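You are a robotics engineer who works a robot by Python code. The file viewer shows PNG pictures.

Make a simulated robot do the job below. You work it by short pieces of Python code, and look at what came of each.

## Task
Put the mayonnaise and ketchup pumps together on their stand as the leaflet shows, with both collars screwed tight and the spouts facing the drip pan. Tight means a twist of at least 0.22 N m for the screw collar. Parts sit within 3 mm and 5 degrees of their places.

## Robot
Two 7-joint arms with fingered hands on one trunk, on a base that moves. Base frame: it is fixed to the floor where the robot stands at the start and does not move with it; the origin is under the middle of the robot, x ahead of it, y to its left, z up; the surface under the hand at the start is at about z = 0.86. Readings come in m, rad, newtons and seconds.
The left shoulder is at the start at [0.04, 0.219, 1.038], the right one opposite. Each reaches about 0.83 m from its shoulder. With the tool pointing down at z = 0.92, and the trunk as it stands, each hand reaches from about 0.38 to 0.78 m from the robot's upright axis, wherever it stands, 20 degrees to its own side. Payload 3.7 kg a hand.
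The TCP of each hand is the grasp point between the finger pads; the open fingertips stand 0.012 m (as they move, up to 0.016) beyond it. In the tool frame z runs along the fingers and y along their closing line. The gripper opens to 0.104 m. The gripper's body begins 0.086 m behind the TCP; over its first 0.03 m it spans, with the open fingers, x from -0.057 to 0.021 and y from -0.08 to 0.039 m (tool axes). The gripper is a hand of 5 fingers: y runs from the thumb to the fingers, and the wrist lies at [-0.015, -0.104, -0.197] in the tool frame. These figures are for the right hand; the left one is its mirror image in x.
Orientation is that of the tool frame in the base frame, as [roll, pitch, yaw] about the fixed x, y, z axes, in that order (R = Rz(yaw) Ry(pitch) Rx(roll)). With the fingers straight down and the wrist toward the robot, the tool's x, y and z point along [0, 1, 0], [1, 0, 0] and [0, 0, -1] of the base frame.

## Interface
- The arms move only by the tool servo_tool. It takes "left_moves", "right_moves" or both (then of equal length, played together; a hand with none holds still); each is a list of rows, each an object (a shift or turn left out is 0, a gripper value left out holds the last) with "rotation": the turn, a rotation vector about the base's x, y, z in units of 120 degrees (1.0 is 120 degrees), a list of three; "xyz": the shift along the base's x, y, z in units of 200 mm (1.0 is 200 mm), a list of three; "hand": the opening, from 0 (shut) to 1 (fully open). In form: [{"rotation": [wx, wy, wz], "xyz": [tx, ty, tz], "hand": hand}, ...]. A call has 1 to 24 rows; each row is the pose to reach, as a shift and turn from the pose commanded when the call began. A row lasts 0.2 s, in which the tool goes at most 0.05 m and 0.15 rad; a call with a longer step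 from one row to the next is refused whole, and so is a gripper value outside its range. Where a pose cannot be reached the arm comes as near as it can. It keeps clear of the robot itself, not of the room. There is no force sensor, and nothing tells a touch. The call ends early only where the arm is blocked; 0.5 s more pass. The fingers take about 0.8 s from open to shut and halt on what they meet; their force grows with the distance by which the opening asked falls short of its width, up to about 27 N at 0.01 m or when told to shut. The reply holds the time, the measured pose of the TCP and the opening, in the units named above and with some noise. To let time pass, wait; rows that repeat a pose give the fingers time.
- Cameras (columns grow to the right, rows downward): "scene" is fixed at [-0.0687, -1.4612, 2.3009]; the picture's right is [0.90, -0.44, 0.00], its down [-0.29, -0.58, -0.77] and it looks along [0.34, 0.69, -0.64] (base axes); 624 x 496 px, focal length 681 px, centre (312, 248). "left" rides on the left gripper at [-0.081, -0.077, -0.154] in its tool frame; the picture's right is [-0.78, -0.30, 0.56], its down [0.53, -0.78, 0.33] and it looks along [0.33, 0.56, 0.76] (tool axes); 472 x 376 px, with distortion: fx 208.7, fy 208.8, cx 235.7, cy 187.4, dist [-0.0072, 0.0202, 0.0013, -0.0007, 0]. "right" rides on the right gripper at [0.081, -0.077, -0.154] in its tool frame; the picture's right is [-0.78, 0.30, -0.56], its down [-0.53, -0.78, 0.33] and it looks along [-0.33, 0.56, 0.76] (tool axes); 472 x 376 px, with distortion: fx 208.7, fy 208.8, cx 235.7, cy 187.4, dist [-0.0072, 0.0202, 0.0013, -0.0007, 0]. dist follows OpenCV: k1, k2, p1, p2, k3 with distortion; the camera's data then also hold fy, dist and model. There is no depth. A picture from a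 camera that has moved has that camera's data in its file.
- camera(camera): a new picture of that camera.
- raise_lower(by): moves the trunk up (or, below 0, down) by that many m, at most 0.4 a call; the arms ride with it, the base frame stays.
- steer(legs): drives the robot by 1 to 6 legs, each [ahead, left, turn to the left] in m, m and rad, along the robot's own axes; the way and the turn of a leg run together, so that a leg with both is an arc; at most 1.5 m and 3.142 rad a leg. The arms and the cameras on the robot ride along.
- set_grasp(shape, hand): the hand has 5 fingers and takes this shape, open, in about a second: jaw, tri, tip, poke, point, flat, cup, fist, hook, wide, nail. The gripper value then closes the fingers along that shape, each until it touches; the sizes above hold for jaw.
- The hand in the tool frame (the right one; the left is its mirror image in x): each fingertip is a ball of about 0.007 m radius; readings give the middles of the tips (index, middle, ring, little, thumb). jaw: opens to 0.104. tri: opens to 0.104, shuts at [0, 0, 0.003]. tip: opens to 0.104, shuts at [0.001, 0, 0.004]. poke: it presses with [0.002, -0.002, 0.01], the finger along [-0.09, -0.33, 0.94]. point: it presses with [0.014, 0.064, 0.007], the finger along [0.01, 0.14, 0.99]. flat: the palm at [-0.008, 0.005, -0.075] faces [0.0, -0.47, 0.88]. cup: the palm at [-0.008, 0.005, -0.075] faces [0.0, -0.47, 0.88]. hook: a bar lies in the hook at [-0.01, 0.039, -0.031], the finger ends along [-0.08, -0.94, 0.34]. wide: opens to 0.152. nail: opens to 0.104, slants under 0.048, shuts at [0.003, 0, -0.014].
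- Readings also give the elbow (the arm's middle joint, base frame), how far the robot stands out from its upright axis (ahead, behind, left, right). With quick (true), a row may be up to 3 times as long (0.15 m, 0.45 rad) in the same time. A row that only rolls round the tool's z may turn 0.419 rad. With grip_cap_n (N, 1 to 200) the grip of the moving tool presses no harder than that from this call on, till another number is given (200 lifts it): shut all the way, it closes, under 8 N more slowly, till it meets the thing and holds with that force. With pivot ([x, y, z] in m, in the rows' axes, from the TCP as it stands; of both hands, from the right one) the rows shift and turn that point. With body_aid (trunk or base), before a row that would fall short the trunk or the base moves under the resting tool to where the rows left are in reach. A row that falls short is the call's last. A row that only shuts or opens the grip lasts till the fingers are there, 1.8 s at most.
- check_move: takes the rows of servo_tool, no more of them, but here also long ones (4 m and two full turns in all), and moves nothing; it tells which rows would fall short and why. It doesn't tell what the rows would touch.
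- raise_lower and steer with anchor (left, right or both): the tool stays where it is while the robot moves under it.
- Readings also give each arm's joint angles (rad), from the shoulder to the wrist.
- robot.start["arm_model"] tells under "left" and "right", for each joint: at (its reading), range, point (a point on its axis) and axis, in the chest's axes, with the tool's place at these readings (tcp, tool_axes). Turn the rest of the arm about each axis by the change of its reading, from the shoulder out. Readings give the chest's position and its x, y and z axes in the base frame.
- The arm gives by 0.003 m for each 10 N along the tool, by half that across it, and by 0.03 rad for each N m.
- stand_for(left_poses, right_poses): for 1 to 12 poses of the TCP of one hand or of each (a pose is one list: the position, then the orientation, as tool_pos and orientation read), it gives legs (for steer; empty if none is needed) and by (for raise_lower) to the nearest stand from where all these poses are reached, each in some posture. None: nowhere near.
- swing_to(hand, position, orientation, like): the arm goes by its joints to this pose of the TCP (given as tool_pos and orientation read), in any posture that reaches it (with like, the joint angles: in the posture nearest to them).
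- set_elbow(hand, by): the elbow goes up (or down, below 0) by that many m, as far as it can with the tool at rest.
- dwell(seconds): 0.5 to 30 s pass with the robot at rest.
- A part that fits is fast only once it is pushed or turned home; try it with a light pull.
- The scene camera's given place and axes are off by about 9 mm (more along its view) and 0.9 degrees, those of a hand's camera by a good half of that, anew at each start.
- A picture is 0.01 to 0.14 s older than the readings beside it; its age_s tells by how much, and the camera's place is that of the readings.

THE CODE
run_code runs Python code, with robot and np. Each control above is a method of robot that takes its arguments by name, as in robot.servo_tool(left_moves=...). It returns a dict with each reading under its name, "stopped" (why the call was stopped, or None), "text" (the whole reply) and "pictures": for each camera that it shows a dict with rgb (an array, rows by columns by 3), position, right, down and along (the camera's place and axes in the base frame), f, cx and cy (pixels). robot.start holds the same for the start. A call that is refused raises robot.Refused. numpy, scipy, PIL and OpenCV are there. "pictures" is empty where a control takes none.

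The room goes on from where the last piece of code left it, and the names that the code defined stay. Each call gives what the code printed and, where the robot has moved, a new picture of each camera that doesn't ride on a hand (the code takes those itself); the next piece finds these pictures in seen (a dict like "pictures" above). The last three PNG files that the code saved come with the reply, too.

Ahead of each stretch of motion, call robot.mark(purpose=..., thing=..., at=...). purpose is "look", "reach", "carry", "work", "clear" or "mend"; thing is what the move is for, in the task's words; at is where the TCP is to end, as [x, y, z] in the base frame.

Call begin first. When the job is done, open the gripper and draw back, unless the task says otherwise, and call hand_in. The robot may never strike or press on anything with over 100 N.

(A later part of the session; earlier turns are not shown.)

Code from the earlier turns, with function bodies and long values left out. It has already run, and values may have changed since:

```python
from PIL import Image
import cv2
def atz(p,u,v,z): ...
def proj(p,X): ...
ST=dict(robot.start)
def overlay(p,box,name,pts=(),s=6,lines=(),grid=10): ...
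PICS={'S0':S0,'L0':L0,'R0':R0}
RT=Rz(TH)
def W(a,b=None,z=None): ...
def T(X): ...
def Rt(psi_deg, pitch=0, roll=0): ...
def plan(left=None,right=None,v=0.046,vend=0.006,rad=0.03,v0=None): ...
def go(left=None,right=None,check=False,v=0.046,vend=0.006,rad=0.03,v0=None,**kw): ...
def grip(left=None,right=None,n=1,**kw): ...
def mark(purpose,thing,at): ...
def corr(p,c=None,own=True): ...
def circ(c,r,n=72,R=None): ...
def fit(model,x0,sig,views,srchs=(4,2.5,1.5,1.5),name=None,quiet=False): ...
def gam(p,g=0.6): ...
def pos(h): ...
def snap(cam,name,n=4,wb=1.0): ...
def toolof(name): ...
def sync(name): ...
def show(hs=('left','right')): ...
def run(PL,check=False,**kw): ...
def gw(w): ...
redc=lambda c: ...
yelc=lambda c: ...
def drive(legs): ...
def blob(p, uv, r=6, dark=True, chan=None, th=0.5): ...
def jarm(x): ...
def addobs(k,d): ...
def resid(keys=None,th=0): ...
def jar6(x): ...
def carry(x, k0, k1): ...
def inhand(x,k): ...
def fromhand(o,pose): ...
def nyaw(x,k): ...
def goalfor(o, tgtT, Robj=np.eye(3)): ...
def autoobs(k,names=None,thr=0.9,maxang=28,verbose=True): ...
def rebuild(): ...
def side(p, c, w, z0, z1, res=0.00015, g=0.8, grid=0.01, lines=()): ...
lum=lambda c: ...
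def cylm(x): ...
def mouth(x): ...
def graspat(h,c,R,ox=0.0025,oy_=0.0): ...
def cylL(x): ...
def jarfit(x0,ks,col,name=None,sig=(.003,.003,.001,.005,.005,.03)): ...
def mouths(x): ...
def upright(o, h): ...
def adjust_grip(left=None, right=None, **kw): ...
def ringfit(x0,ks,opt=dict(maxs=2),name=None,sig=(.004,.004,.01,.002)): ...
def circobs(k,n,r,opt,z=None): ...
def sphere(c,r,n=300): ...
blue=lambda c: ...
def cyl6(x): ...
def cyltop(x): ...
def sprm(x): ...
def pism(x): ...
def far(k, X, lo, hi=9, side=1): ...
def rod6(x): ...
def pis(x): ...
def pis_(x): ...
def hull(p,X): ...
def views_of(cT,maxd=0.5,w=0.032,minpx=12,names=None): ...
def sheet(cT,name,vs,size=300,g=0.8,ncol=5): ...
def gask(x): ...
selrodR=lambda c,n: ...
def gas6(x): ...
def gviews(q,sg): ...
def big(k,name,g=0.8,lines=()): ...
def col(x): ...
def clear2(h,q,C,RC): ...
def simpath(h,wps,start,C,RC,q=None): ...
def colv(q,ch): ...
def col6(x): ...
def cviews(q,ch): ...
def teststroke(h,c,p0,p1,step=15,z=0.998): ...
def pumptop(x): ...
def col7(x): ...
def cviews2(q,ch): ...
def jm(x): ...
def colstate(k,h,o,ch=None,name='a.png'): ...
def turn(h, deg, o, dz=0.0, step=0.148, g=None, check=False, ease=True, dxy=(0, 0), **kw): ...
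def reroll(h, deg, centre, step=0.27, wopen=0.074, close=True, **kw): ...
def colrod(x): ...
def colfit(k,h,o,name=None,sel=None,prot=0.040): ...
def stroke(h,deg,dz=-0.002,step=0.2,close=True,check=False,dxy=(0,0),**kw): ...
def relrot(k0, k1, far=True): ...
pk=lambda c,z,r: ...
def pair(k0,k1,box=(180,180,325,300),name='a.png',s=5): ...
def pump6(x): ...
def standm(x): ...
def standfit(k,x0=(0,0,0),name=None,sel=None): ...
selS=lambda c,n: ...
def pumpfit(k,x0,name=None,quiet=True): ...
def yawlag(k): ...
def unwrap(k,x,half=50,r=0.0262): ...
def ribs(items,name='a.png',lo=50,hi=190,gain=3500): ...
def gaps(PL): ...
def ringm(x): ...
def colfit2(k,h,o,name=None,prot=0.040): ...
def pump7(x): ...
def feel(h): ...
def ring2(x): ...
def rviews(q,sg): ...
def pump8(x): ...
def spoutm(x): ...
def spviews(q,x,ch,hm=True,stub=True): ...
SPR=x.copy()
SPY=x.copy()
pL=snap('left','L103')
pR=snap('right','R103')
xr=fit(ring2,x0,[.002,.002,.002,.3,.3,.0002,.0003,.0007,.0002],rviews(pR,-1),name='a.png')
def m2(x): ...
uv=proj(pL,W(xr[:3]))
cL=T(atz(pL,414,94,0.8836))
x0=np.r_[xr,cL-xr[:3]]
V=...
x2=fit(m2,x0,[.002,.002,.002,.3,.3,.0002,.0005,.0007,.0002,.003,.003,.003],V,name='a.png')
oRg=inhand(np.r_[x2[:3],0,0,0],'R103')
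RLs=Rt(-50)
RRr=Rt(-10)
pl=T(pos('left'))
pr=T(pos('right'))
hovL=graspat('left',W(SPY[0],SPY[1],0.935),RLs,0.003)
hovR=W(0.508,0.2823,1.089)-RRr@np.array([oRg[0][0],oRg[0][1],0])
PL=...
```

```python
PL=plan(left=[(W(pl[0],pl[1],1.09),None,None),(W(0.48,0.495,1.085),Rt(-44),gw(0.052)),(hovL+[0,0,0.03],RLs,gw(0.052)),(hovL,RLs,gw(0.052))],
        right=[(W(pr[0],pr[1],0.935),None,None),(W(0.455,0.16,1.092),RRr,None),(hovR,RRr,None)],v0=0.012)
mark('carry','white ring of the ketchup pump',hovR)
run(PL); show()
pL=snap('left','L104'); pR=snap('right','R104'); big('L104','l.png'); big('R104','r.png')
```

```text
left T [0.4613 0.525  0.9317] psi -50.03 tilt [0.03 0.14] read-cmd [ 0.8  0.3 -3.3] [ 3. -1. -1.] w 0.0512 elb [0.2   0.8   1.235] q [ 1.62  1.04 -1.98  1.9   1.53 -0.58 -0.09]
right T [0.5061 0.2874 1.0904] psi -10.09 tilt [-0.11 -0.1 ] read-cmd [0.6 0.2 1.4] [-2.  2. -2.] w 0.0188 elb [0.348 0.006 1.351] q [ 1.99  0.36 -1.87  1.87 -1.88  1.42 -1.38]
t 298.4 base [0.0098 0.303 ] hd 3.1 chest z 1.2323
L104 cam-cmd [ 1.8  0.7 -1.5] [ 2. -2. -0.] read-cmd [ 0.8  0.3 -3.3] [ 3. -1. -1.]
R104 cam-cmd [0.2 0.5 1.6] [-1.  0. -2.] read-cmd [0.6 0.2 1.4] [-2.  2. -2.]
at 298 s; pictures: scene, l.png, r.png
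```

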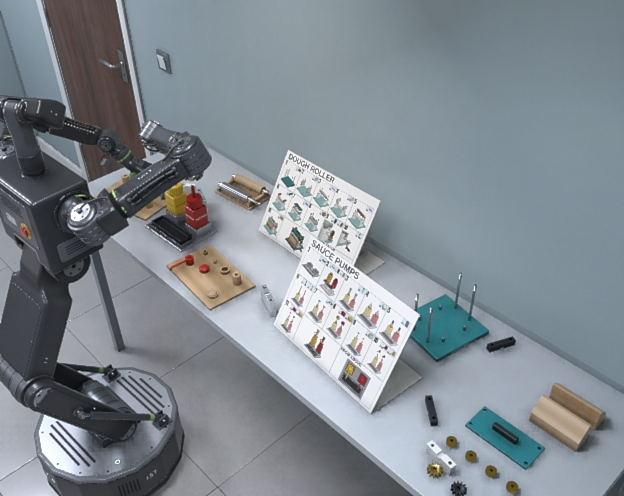

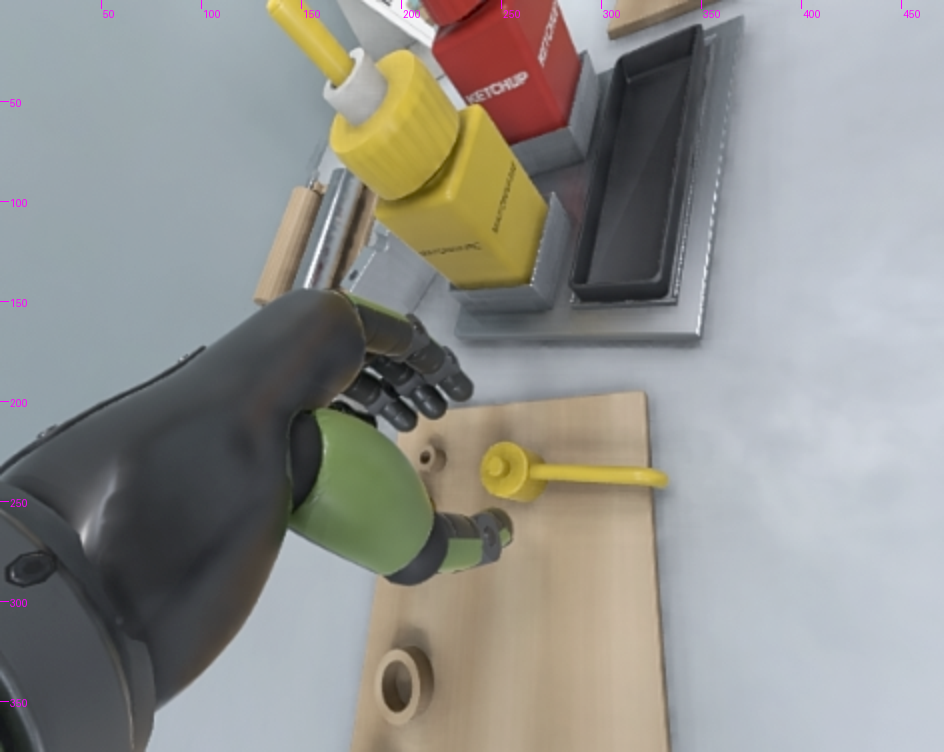

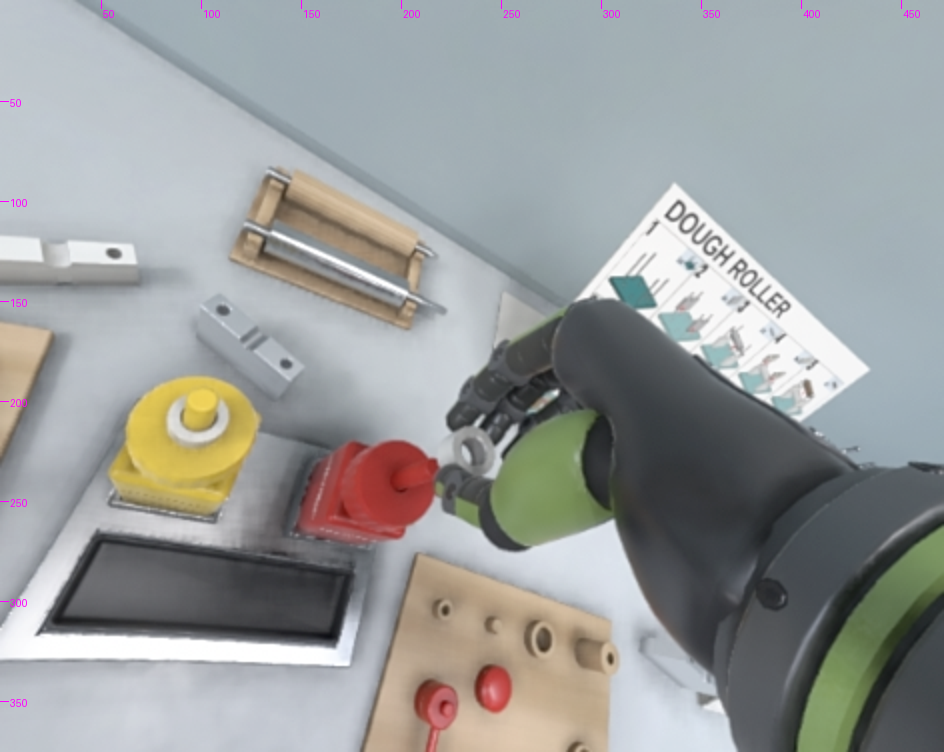

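```python
overlay(gam(pR,1.0),(160,200,260,275),'b.png',s=10,lines=[circ(W(0.508,0.2823,1.0525),0.0057),circ(W(0.508,0.2823,1.008),0.026),circ(W(0.508,0.2823,1.008),0.0065)])
x0=np.r_[T(toolof('R104')[0]+toolof('R104')[1]@oRg[0]),0,0.0,0.0122,0.0064,0.0145,0.0064]
V=rviews(pR,-1); V[0]=(pR,'top',dict(maxs=2.5,minG=3,chan=lum,pol=0,hm=False))
xr=fit(ring2,x0,[.002,.002,.002,.3,.3,.0002,.0003,.0007,.0002],V,name='a.png')
print(inhand(np.r_[xr[:5],0],'R104'))
overlay(gam(pR,1.0),(205,200,260,250),'c.png',s=18)
```

```text
fit [ 0.5091  0.2816  1.0908 -0.0254  0.0634  0.012   0.0062  0.0139  0.0065] 
 +- [0.0006 0.0009 0.0014 0.0213 0.0259 0.0001 0.0002 0.0005 0.0002]
   [('R104', 'top', 69, 0.13), ('R104', 'hole', 21, 0.46), ('R104', 'hbot', 10, 0.14)]
(array([-0.0052,  0.0042, -0.0008]), array([[ 0.1739,  0.9842,  0.035 ],
       [ 0.9828, -0.1756,  0.0574],
       [ 0.0626,  0.0244, -0.9977]]))
at 298 s; pictures: b.png, a.png, c.png
```

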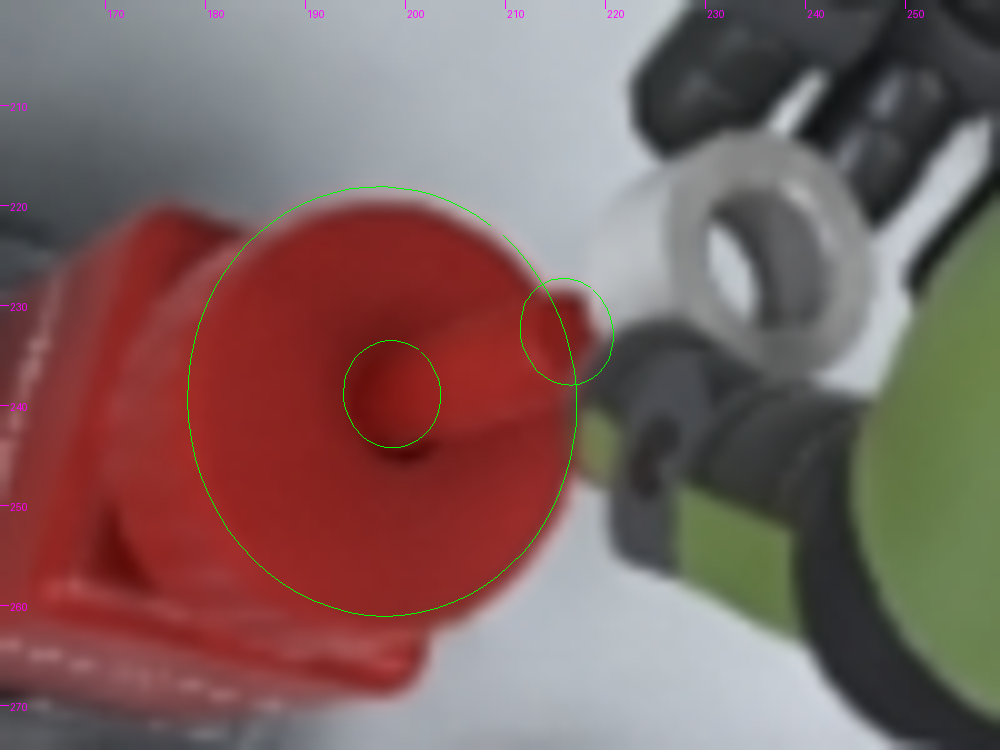

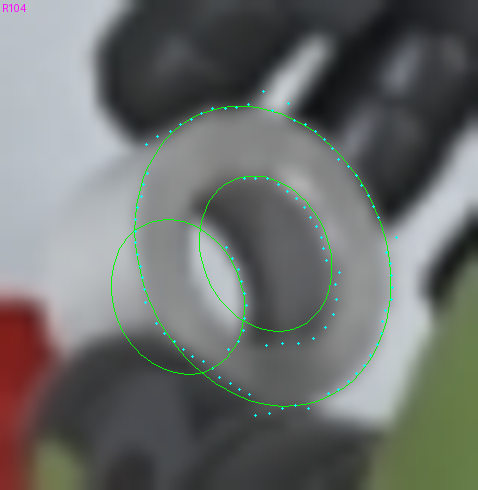

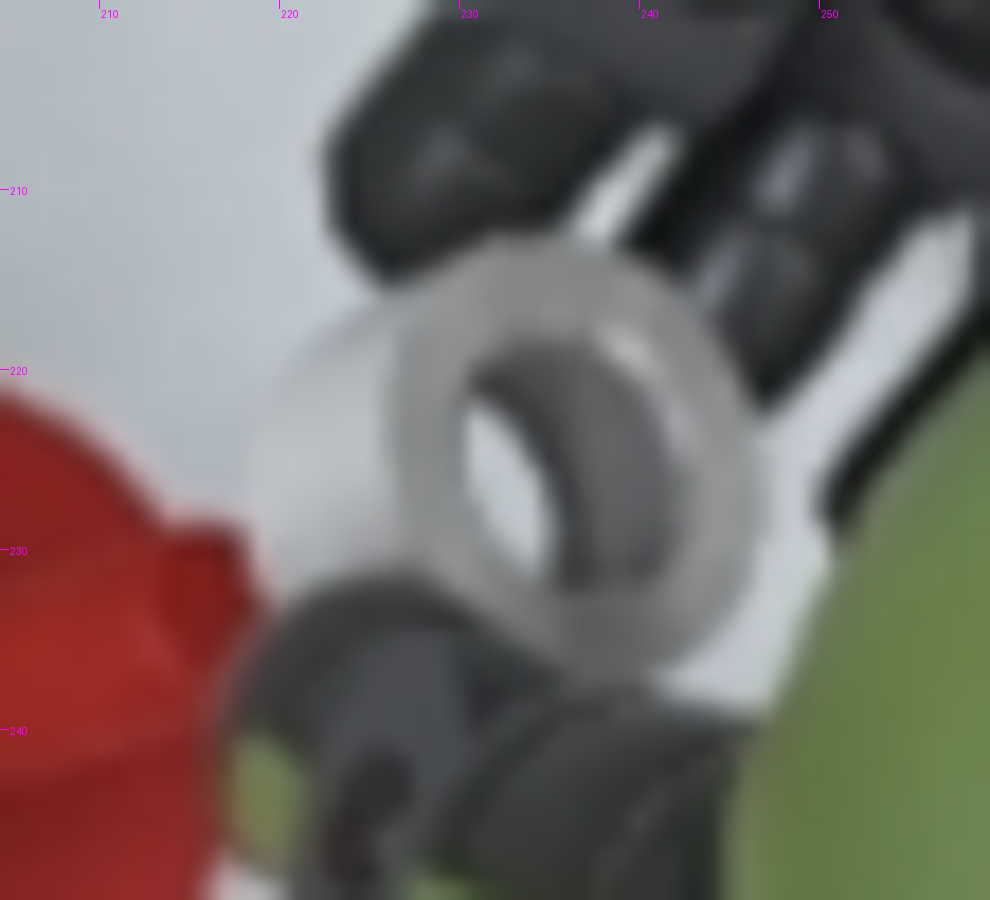

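```python
V=[(pR,'top',dict(maxs=2,minG=3,chan=lum,pol=0,hm=False,sel=lambda c,n:not(c[1]>231 and c[0]<236))),(pR,'hole',dict(maxs=2,minG=3,chan=lum,pol=0,hm=False)),(pR,'hbot',dict(maxs=3,minG=5,chan=lum,pol=1,hm=False,sel=lambda c,n:n[0]>0.6 and c[0]>231))]
x0[6]=0.0068;x0[8]=0.0068
xr=fit(ring2,x0,[.002,.002,.002,.1,.1,.0002,.0005,.0005,.0003],V,name='a.png')
o1=inhand(np.r_[xr[:5],0],'R104'); print(o1)
x0=[0.5066,0.2825,1.008,0.5066,0.2825,1.0525]
Vp=[(pR,'top',dict(maxs=3,minG=6,chan=redc,pol=1,hm=False,sel=lambda c,n:(c[1]<226 and c[0]>187) or (c[1]>250 and c[0]>203))),
    (pR,'rtop',dict(maxs=2,minG=6,chan=redc,pol=1,hm=False,sel=lambda c,n:n[1]<-0.75 and c[0]<218 and c[0]>214)),
    (pR,'rtop',dict(maxs=2,minG=1.5,chan=lum,pol=-1,hm=False,sel=lambda c,n:n[0]<-0.5,w=0.7)),
    (pR,'rod',dict(maxs=2,minG=1.0,chan=lum,pol=1,hm=False,sel=lambda c,n:202<c[0]<212 and abs(n[1])>0.9,w=0.7))]
xp=fit(pump8,x0,[.003,.003,.001,.003,.003,.001],Vp,name='b.png')
```

```text
fit [ 0.5086  0.2819  1.0911 -0.0104  0.0176  0.0121  0.0069  0.0143  0.0069] 
 +- [0.0006 0.0009 0.0014 0.0202 0.0223 0.0001 0.0002 0.0004 0.0003]
   [('R104', 'top', 61, 0.18), ('R104', 'hole', 41, 0.42), ('R104', 'hbot', 13, 0.16)]
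(array([-0.005 ,  0.0037, -0.0011]), array([[ 0.1748,  0.9845,  0.0122],
       [ 0.9845, -0.175 ,  0.015 ],
       [ 0.0169,  0.0094, -0.9998]]))
fit [0.506  0.282  1.0083 0.5083 0.2807 1.0527] 
 +- [0.0004 0.0006 0.0009 0.0005 0.0006 0.001 ]
   [('R104', 'top', 44, 0.1), ('R104', 'rtop', 3, 0.59), ('R104', 'rtop', 11, 0.05), ('R104', 'rod', 21, 0.49)]
at 298 s; pictures: a.png, b.png
```

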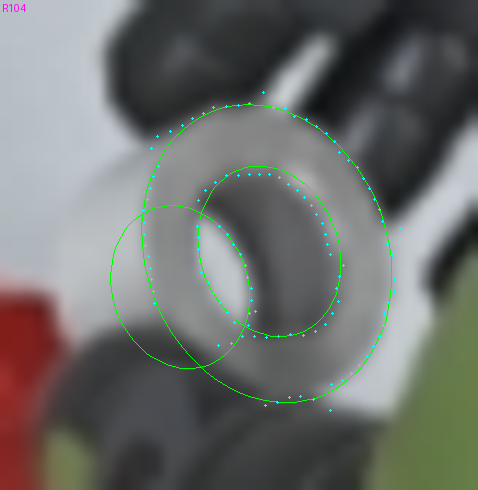

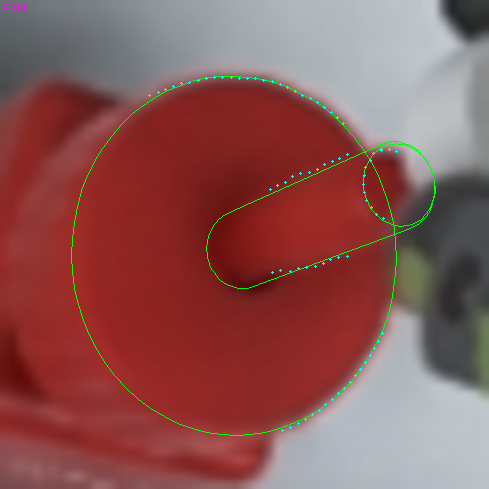

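```python
q=corr(PICS['L103'])
def m3(x):
    d=pump8(x[:6]); y=x[:6]+np.r_[x[6:9],x[6:9]]; e=pump8(y); d.update({k+'L':v for k,v in e.items()})
    d['rflat']=circ(W(x[3],x[4],x[5]),x[9]); d['rflatL']=circ(W(*y[3:6]),x[9]); return d
overlay(gam(q,1.0),(250,85,335,170),'c.png',s=11,lines=[circ(W(*xp[3:6]),0.0057),circ(W(*xp[:3]),0.026),circ(W(*xp[:3]),0.0065)])
VL=[(q,'topL',dict(maxs=3,minG=6,chan=redc,pol=1,hm=False,sel=lambda c,n:(c[0]<272 and c[1]<140 and c[1]>118) or (c[1]<112 and 284<c[0]<305))),
    (q,'topL',dict(maxs=2,minG=1.5,chan=lum,pol=0,hm=False,sel=lambda c,n:n[1]>0.3 and c[0]>275,w=0.6)),
    (q,'rodL',dict(maxs=3,minG=6,chan=redc,pol=1,hm=False,sel=lambda c,n:c[1]<109))]
Vp2=[Vp[0],Vp[1],(pR,'rflat',Vp[2][2]),Vp[3]]
x3=fit(m3,np.r_[xp,0,0,0,0.005],[.003,.003,.001,.003,.003,.002,.002,.002,.002,.0004],Vp2+VL,name='b.png')
```

```text
fit [ 0.5062  0.2817  1.0081  0.5087  0.2809  1.0507  0.0026 -0.0016 -0.0017  0.0047] 
 +- [0.0003 0.0005 0.0007 0.0007 0.0007 0.001  0.0005 0.0005 0.0008 0.0003]
   [('R104', 'top', 45, 0.11), ('R104', 'rtop', 4, 0.83), ('R104', 'rflat', 9, 0.32), ('R104', 'rod', 22, 0.43), ('L103', 'topL', 45, 0.05), ('L103', 'topL', 48, 0.11), ('L103', 'rodL', 45, 0.19)]
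at 298 s; pictures: c.png, b.png
```

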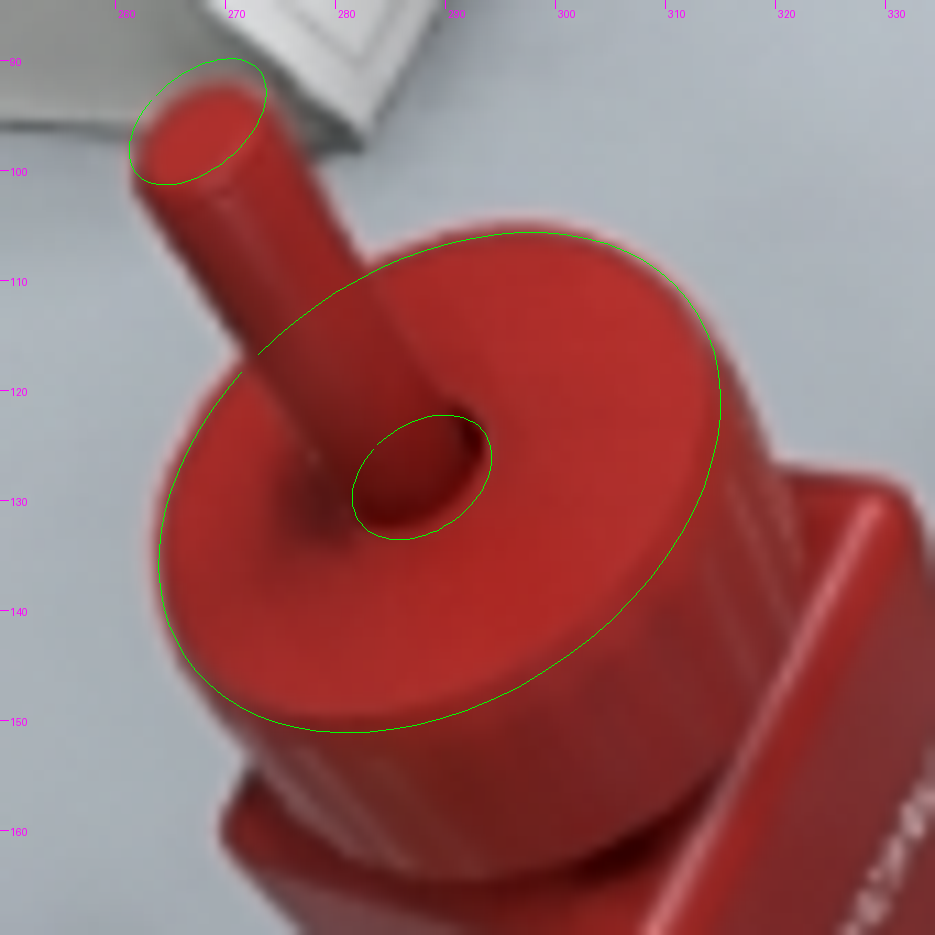

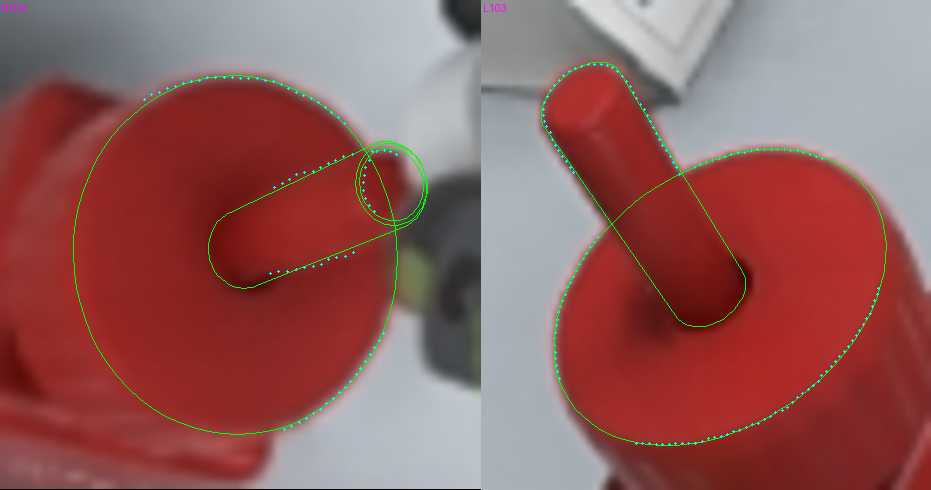

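```python
def zoom(p,box,s,stretch=True):
    a=p['rgb'][box[1]:box[3],box[0]:box[2]].astype(float)
    return Image.fromarray(np.clip(a,0,255).astype(np.uint8)).resize(((box[2]-box[0])*s,(box[3]-box[1])*s),Image.BICUBIC)
def zc(p,box,s,ch,lo,hi):
    a=p['rgb'][box[1]:box[3],box[0]:box[2],ch].astype(np.float32)
    a=cv2.resize(a,None,fx=s,fy=s,interpolation=cv2.INTER_CUBIC)
    return Image.fromarray(np.clip((a-lo)/(hi-lo)*255,0,255).astype(np.uint8)).convert('RGB')
t=[zoom(q,(255,86,285,116),15),zc(q,(255,86,285,116),15,0,100,190),zoom(q,(193,203,223,233),15),zc(q,(193,203,223,233),15,0,100,200),zoom(pR,(83,188,118,223),13),zc(pR,(83,188,118,223),13,1,150,215)]
im=Image.new('RGB',(1380,920))
for i,a in enumerate(t): im.paste(a,((i//2)*460,(i%2)*460))
im.save('a.png')
```

```text
at 298 s; pictures: a.png
```

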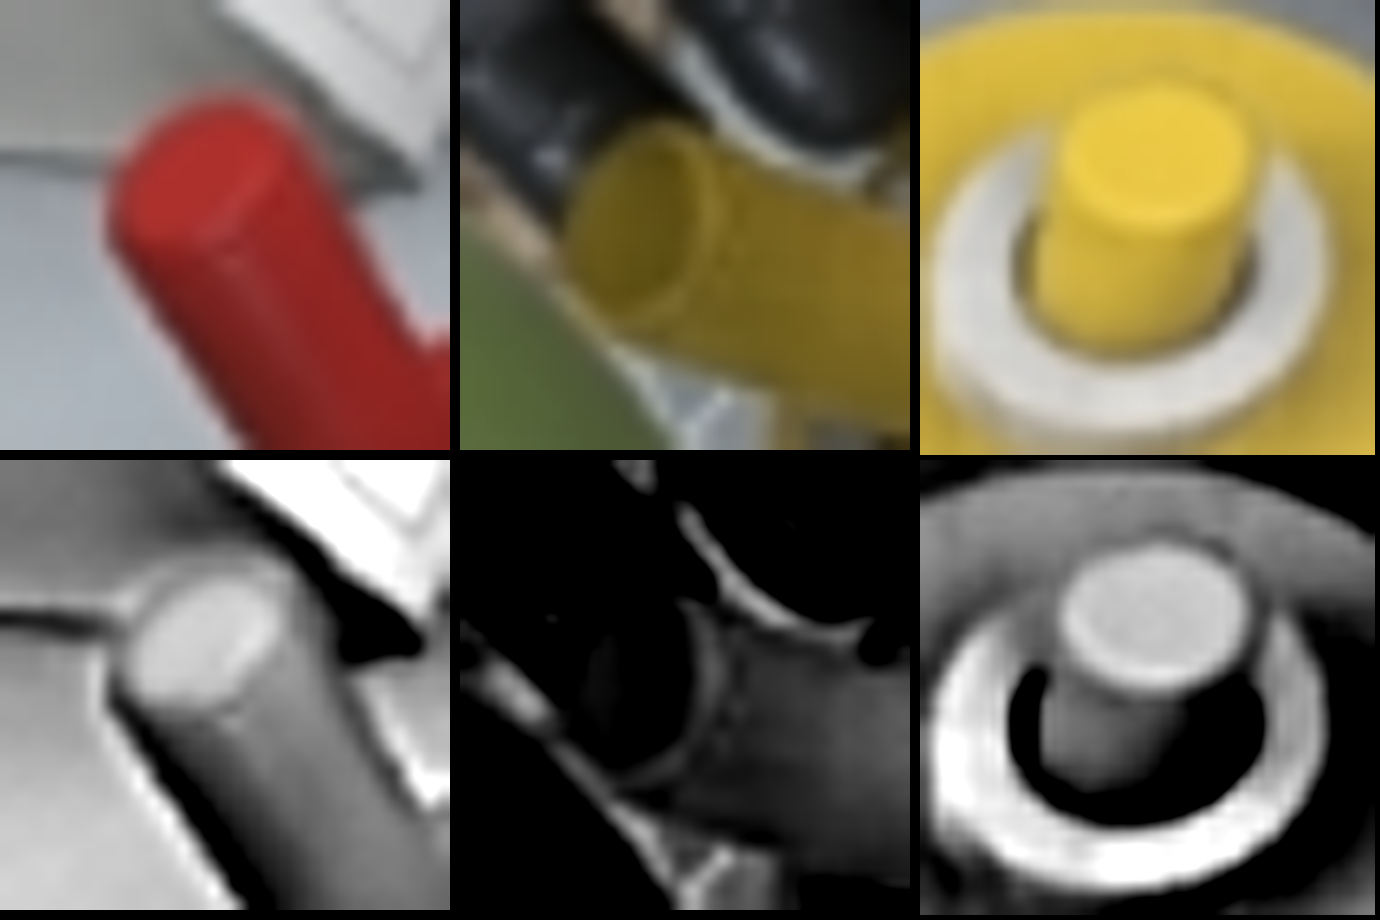

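```python
sg=[.003,.003,.001,.02,.02,.08,.0003,.0005,.0003,.0005,.0002,.001,.02]
xs=fit(spoutm,SPY,sg,spviews(pL,SPY,yelc),srchs=(4,3,2,1.5)); xs=fit(spoutm,xs,sg,spviews(pL,xs,yelc),name='a.png')
overlay(gam(pL,1.0),(230,205,345,265),'b.png',s=10)
print(T(toolof('L104')[0]),T(toolof('R104')[0]))
```

```text
fit [0.4632 0.5268 0.8952 0.0014 0.001  0.1909 0.0139 0.025  0.0048 0.0072 0.0036 0.0059 0.0065] 
 +- [0.0006 0.0001 0.0009 0.0092 0.0152 0.0046 0.0001 0.0004 0.0002 0.0004 0.0001 0.0009 0.0198]
   [('L104', 'hub', 87, 0.08), ('L104', 'tube', 78, 0.06), ('L104', 'stub', 0, None), ('L104', 'stop', 26, 0.25)]
fit [0.4632 0.5268 0.8952 0.0017 0.002  0.1903 0.0139 0.025  0.0048 0.0071 0.0036 0.0058 0.0067] 
 +- [0.0006 0.0001 0.0009 0.0091 0.0152 0.0046 0.0001 0.0004 0.0002 0.0004 0.0001 0.0009 0.0198]
   [('L104', 'hub', 88, 0.08), ('L104', 'tube', 80, 0.06), ('L104', 'stub', 0, None), ('L104', 'stop', 26, 0.24)]
[0.4614 0.525  0.9334] [0.5058 0.2874 1.09  ]
at 298 s; pictures: a.png, b.png
```

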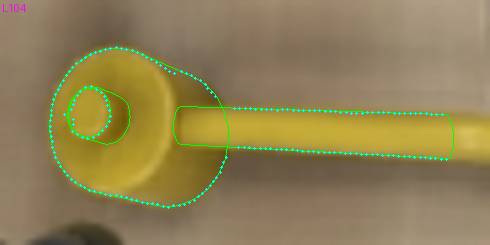

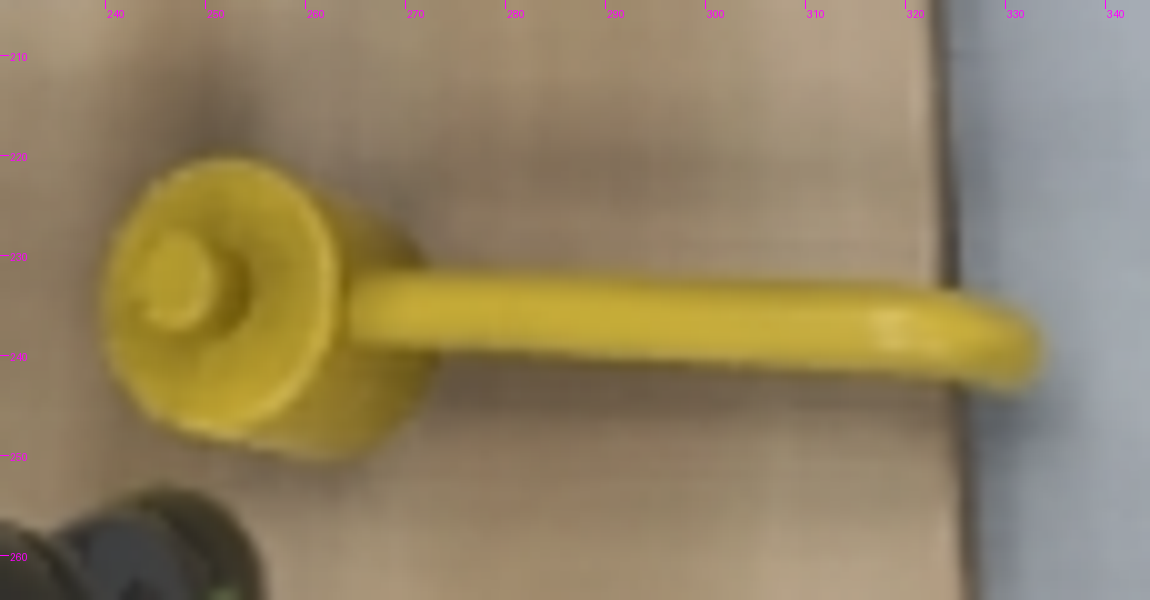

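```python
sync('R104'); sync('L104'); SPY=xs.copy()
pr=pos('right'); sh=RT@np.array([0.5084-0.5086,0.2809-0.2819,0])
gL=graspat('left',W(SPY[0],SPY[1],0.888),RLs,0.004,0.0015)
print(T(gL))
mark('carry','white ring of the ketchup pump',pr+sh+[0,0,-0.030])
go(left=[(gL+[0,0,0.02],RLs,None),(gL,RLs,None)],right=[(pr+sh+[0,0,-0.015],RRr,None),(pr+sh+[0,0,-0.030],RRr,None)],v=0.012,vend=0.004,rad=0.005)
show(); pL=snap('left','L105'); pR=snap('right','R105')
overlay(gam(pR,1.0),(170,195,270,275),'a.png',s=10); overlay(gam(pL,1.0),(195,170,345,285),'b.png',s=7)
```

```text
[0.4592 0.5254 0.888 ]
left T [0.4598 0.5254 0.8889] psi -50.14 tilt [0.15 0.17] read-cmd [0.6 0.1 0.9] [ 3. -3. -3.] w 0.0512 elb [0.206 0.796 1.216] q [ 1.52  1.02 -2.    1.85  1.45 -0.49 -0.08]
right T [0.505  0.2853 1.0561] psi -10.09 tilt [-0.11 -0.1 ] read-cmd [-0.6 -1.2 -3.9] [-2.  2. -2.] w 0.0185 elb [0.351 0.01  1.335] q [ 1.94  0.36 -1.91  1.89 -1.96  1.39 -1.32]
t 299.9 base [0.0098 0.303 ] hd 3.1 chest z 1.2323
L105 cam-cmd [ 2.  -0.3 -0.5] [ 3. -2.  1.] read-cmd [0.6 0.1 0.9] [ 3. -3. -3.]
R105 cam-cmd [ 0.8 -0.7 -2.3] [-1.  1. -4.] read-cmd [-0.6 -1.2 -3.9] [-2.  2. -2.]
at 300 s; pictures: scene, a.png, b.png
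```

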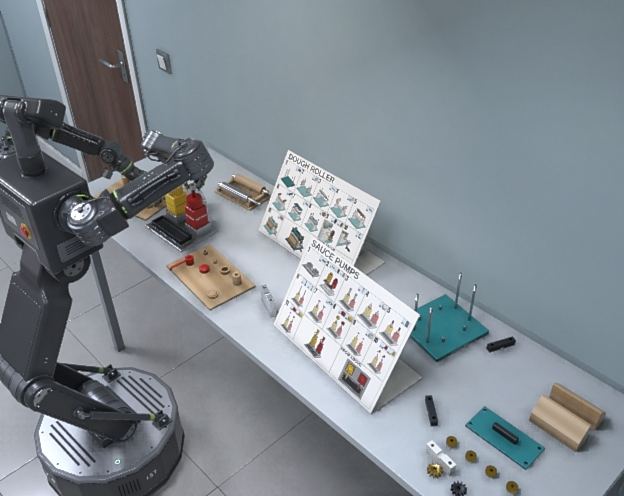

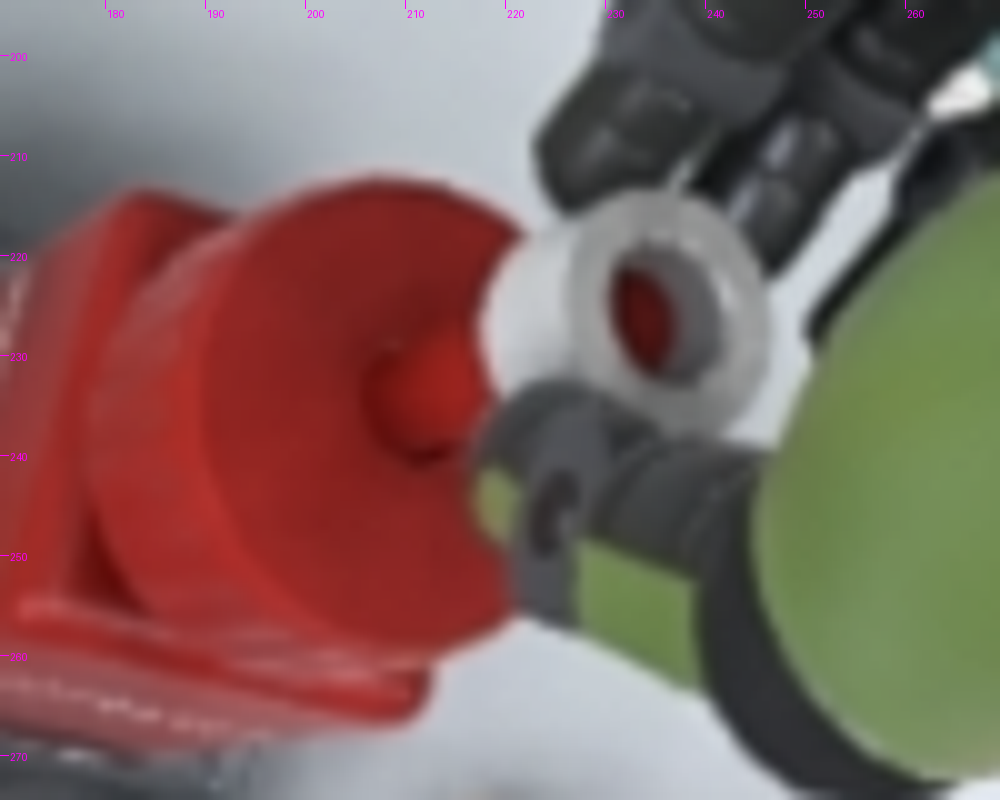

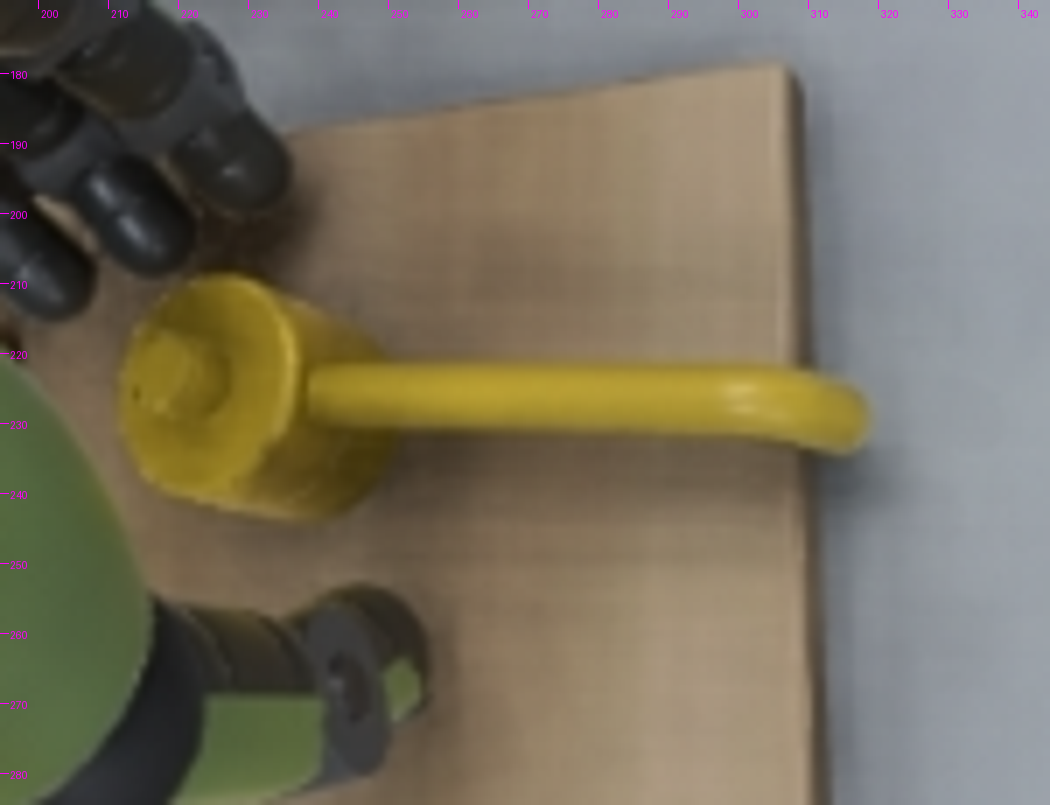

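```python
xs=fit(spoutm,SPY,sg,spviews(pL,SPY,yelc),srchs=(4,3,2,1.5),quiet=True); xs=fit(spoutm,xs,sg,spviews(pL,xs,yelc),name='a.png')
o=inhand(xs,'L105'); print(o[0])
print(np.array(ST['left_fingertips']).reshape(-1,3))
Vp=[(pR,'top',dict(maxs=3,minG=6,chan=redc,pol=1,hm=False,sel=lambda c,n:(c[1]<218 and 197<c[0]<220) or (c[1]>256 and 213<c[0]<221))),(pR,'top',dict(maxs=2,minG=2,chan=lum,pol=-1,hm=False,sel=lambda c,n:n[0]<-0.6))]
xp=fit(pump8,x3[:6],[.003,.003,.001,.003,.003,.001],Vp,name='b.png')
print(T(toolof('R105')[0]+toolof('R105')[1]@o1[0]),T(toolof('R105')[0]),T(pos('right')))
```

```text
fit [0.4639 0.5263 0.8953 0.0103 0.006  0.1891 0.0139 0.0251 0.0045 0.0074 0.0034 0.0063 0.0053] 
 +- [0.0008 0.0002 0.0009 0.0099 0.0162 0.0058 0.0001 0.0004 0.0002 0.0004 0.0001 0.0008 0.0196]
   [('L105', 'hub', 74, 0.1), ('L105', 'tube', 85, 0.04), ('L105', 'stub', 0, None), ('L105', 'stop', 16, 0.29)]
[ 0.0036  0.0017 -0.0071]
[[-0.0066  0.0326  0.0043]
 [ 0.0111  0.0329  0.0037]
 [ 0.0274  0.0325  0.    ]
 [ 0.0424  0.0364 -0.0112]
 [ 0.0002 -0.0336  0.0028]]
fit [0.5077 0.2799 1.0079 0.5087 0.2809 1.0507] 
 +- [0.0003 0.0003 0.0008 0.003  0.003  0.001 ]
   [('R105', 'top', 33, 0.53), ('R105', 'top', 43, 0.14)]
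[0.5085 0.2803 1.059 ] [0.5057 0.2858 1.0579] [0.5056 0.2864 1.06  ]
at 300 s; pictures: a.png, b.png
```

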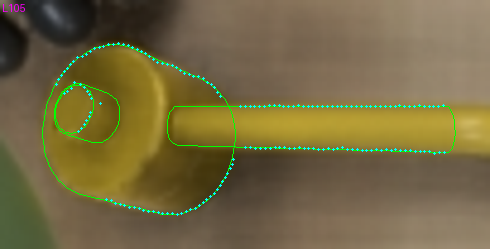

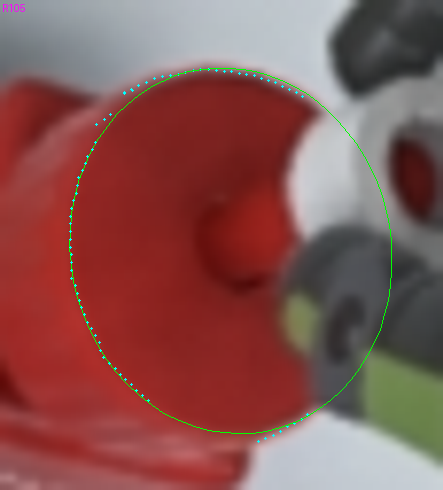

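```python
sync('R105'); pr=pos('right'); tg=pr+RT@np.array([-0.001,0.0005,-0.0350])
mark('carry','white ring of the ketchup pump',tg)
go(right=[(tg,RRr,None)],v=0.016,vend=0.004)
show(['right']); pR=snap('right','R106')
overlay(gam(pR,1.0),(180,185,290,275),'a.png',s=10)
```

```text
right T [0.5032 0.2854 1.0216] psi -10.09 tilt [ 0.   -0.12] read-cmd [-1.5 -0.9 -1.3] [-2. -0. -2.] w 0.0186 elb [0.361 0.012 1.312] q [ 1.87  0.35 -1.95  1.9  -2.04  1.37 -1.26]
t 300.8 base [0.0098 0.303 ] hd 3.1 chest z 1.2323
R106 cam-cmd [-1.6 -0.7  0.8] [-2.  0. -4.] read-cmd [-1.5 -0.9 -1.3] [-2. -0. -2.]
at 301 s; pictures: scene, a.png
```

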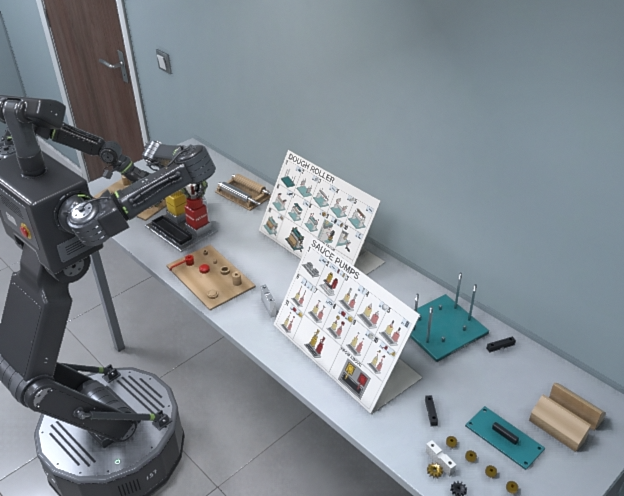

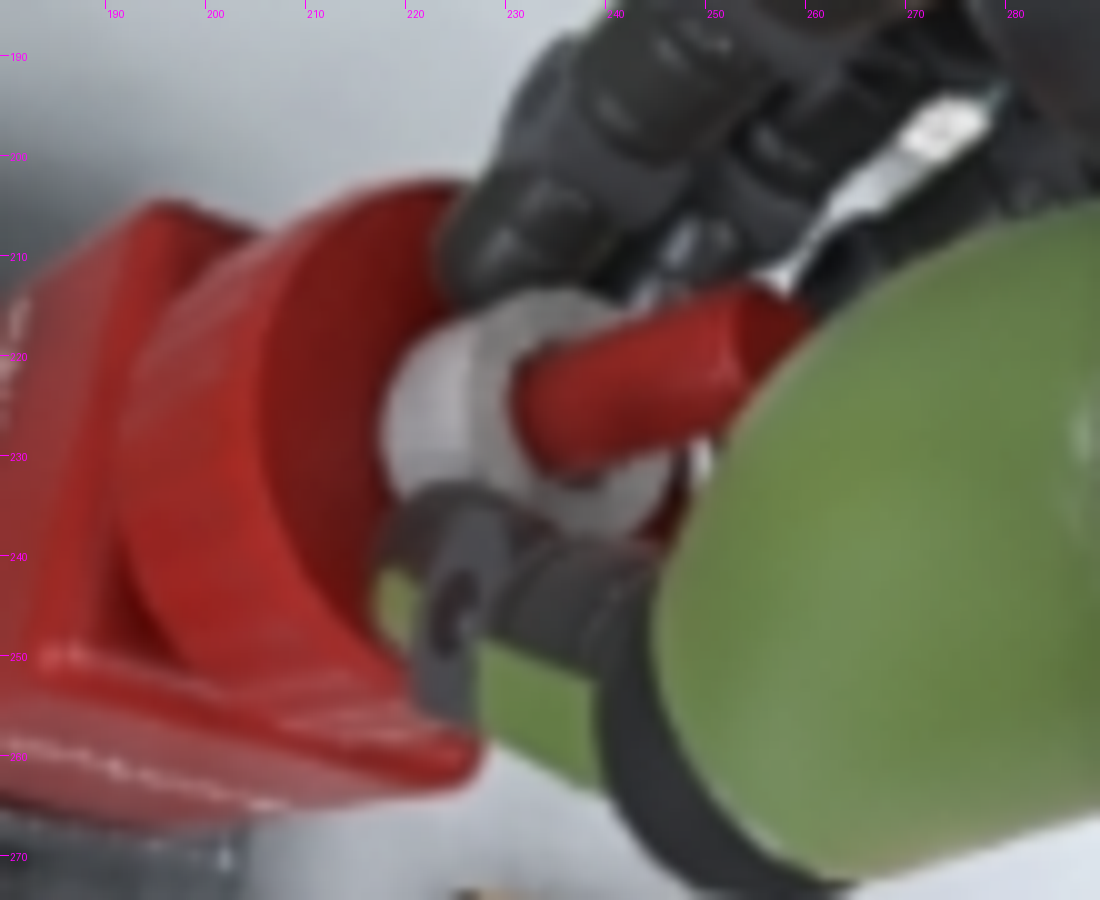

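```python
mark('reach','yellow spout',pos('left'))
grip(left=0,right=gw(0.046),grip_cap_n=20)
show(); pL=snap('left','L107'); pR=snap('right','R107')
print(np.array(ST['left_fingertips']).reshape(-1,3))
overlay(gam(pR,1.0),(180,185,290,275),'a.png',s=8); overlay(gam(pL,1.0),(195,170,345,285),'b.png',s=7)
xs2=fit(spoutm,xs,sg,spviews(pL,xs,yelc),srchs=(4,3,2,1.5),quiet=True); xs2=fit(spoutm,xs2,sg,spviews(pL,xs2,yelc),name='c.png')
oSY=inhand(xs2,'L107'); print(oSY[0])
```

```text
left T [0.4596 0.5254 0.8891] psi -50.14 tilt [0.12 0.22] read-cmd [0.4 0.  1.1] [ 4. -2. -3.] w 0.0195 elb [0.206 0.796 1.216] q [ 1.52  1.02 -2.    1.85  1.45 -0.49 -0.08]
right T [0.5029 0.2859 1.0215] psi -10.09 tilt [ 0.01 -0.12] read-cmd [-1.8 -0.4 -1.4] [-2. -0. -2.] w 0.0457 elb [0.36  0.014 1.318] q [ 1.87  0.34 -1.95  1.9  -2.04  1.37 -1.26]
t 302.7 base [0.0098 0.303 ] hd 3.1 chest z 1.2323
L107 cam-cmd [ 1.9 -0.3 -0.3] [ 3. -2.  1.] read-cmd [0.4 0.  1.1] [ 4. -2. -3.]
R107 cam-cmd [-1.9 -0.2  0.6] [-2.  0. -5.] read-cmd [-1.8 -0.4 -1.4] [-2. -0. -2.]
[[-0.0063  0.0145  0.0032]
 [ 0.0109  0.0172  0.0044]
 [ 0.0272  0.0101  0.0002]
 [ 0.0416  0.0117 -0.0125]
 [-0.0005 -0.0186  0.0018]]
fit [0.4629 0.5279 0.8952 0.0071 0.0077 0.1934 0.0139 0.0251 0.0046 0.0073 0.0035 0.0062 0.0024] 
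 +- [0.0008 0.0003 0.001  0.0158 0.0175 0.0062 0.0003 0.0005 0.0003 0.0005 0.0001 0.0009 0.0197]
   [('L107', 'hub', 16, 0.12), ('L107', 'tube', 85, 0.06), ('L107', 'stub', 0, None), ('L107', 'stop', 5, 0.15)]
[ 0.004  -0.0002 -0.007 ]
at 303 s; pictures: scene, a.png, b.png, c.png
```

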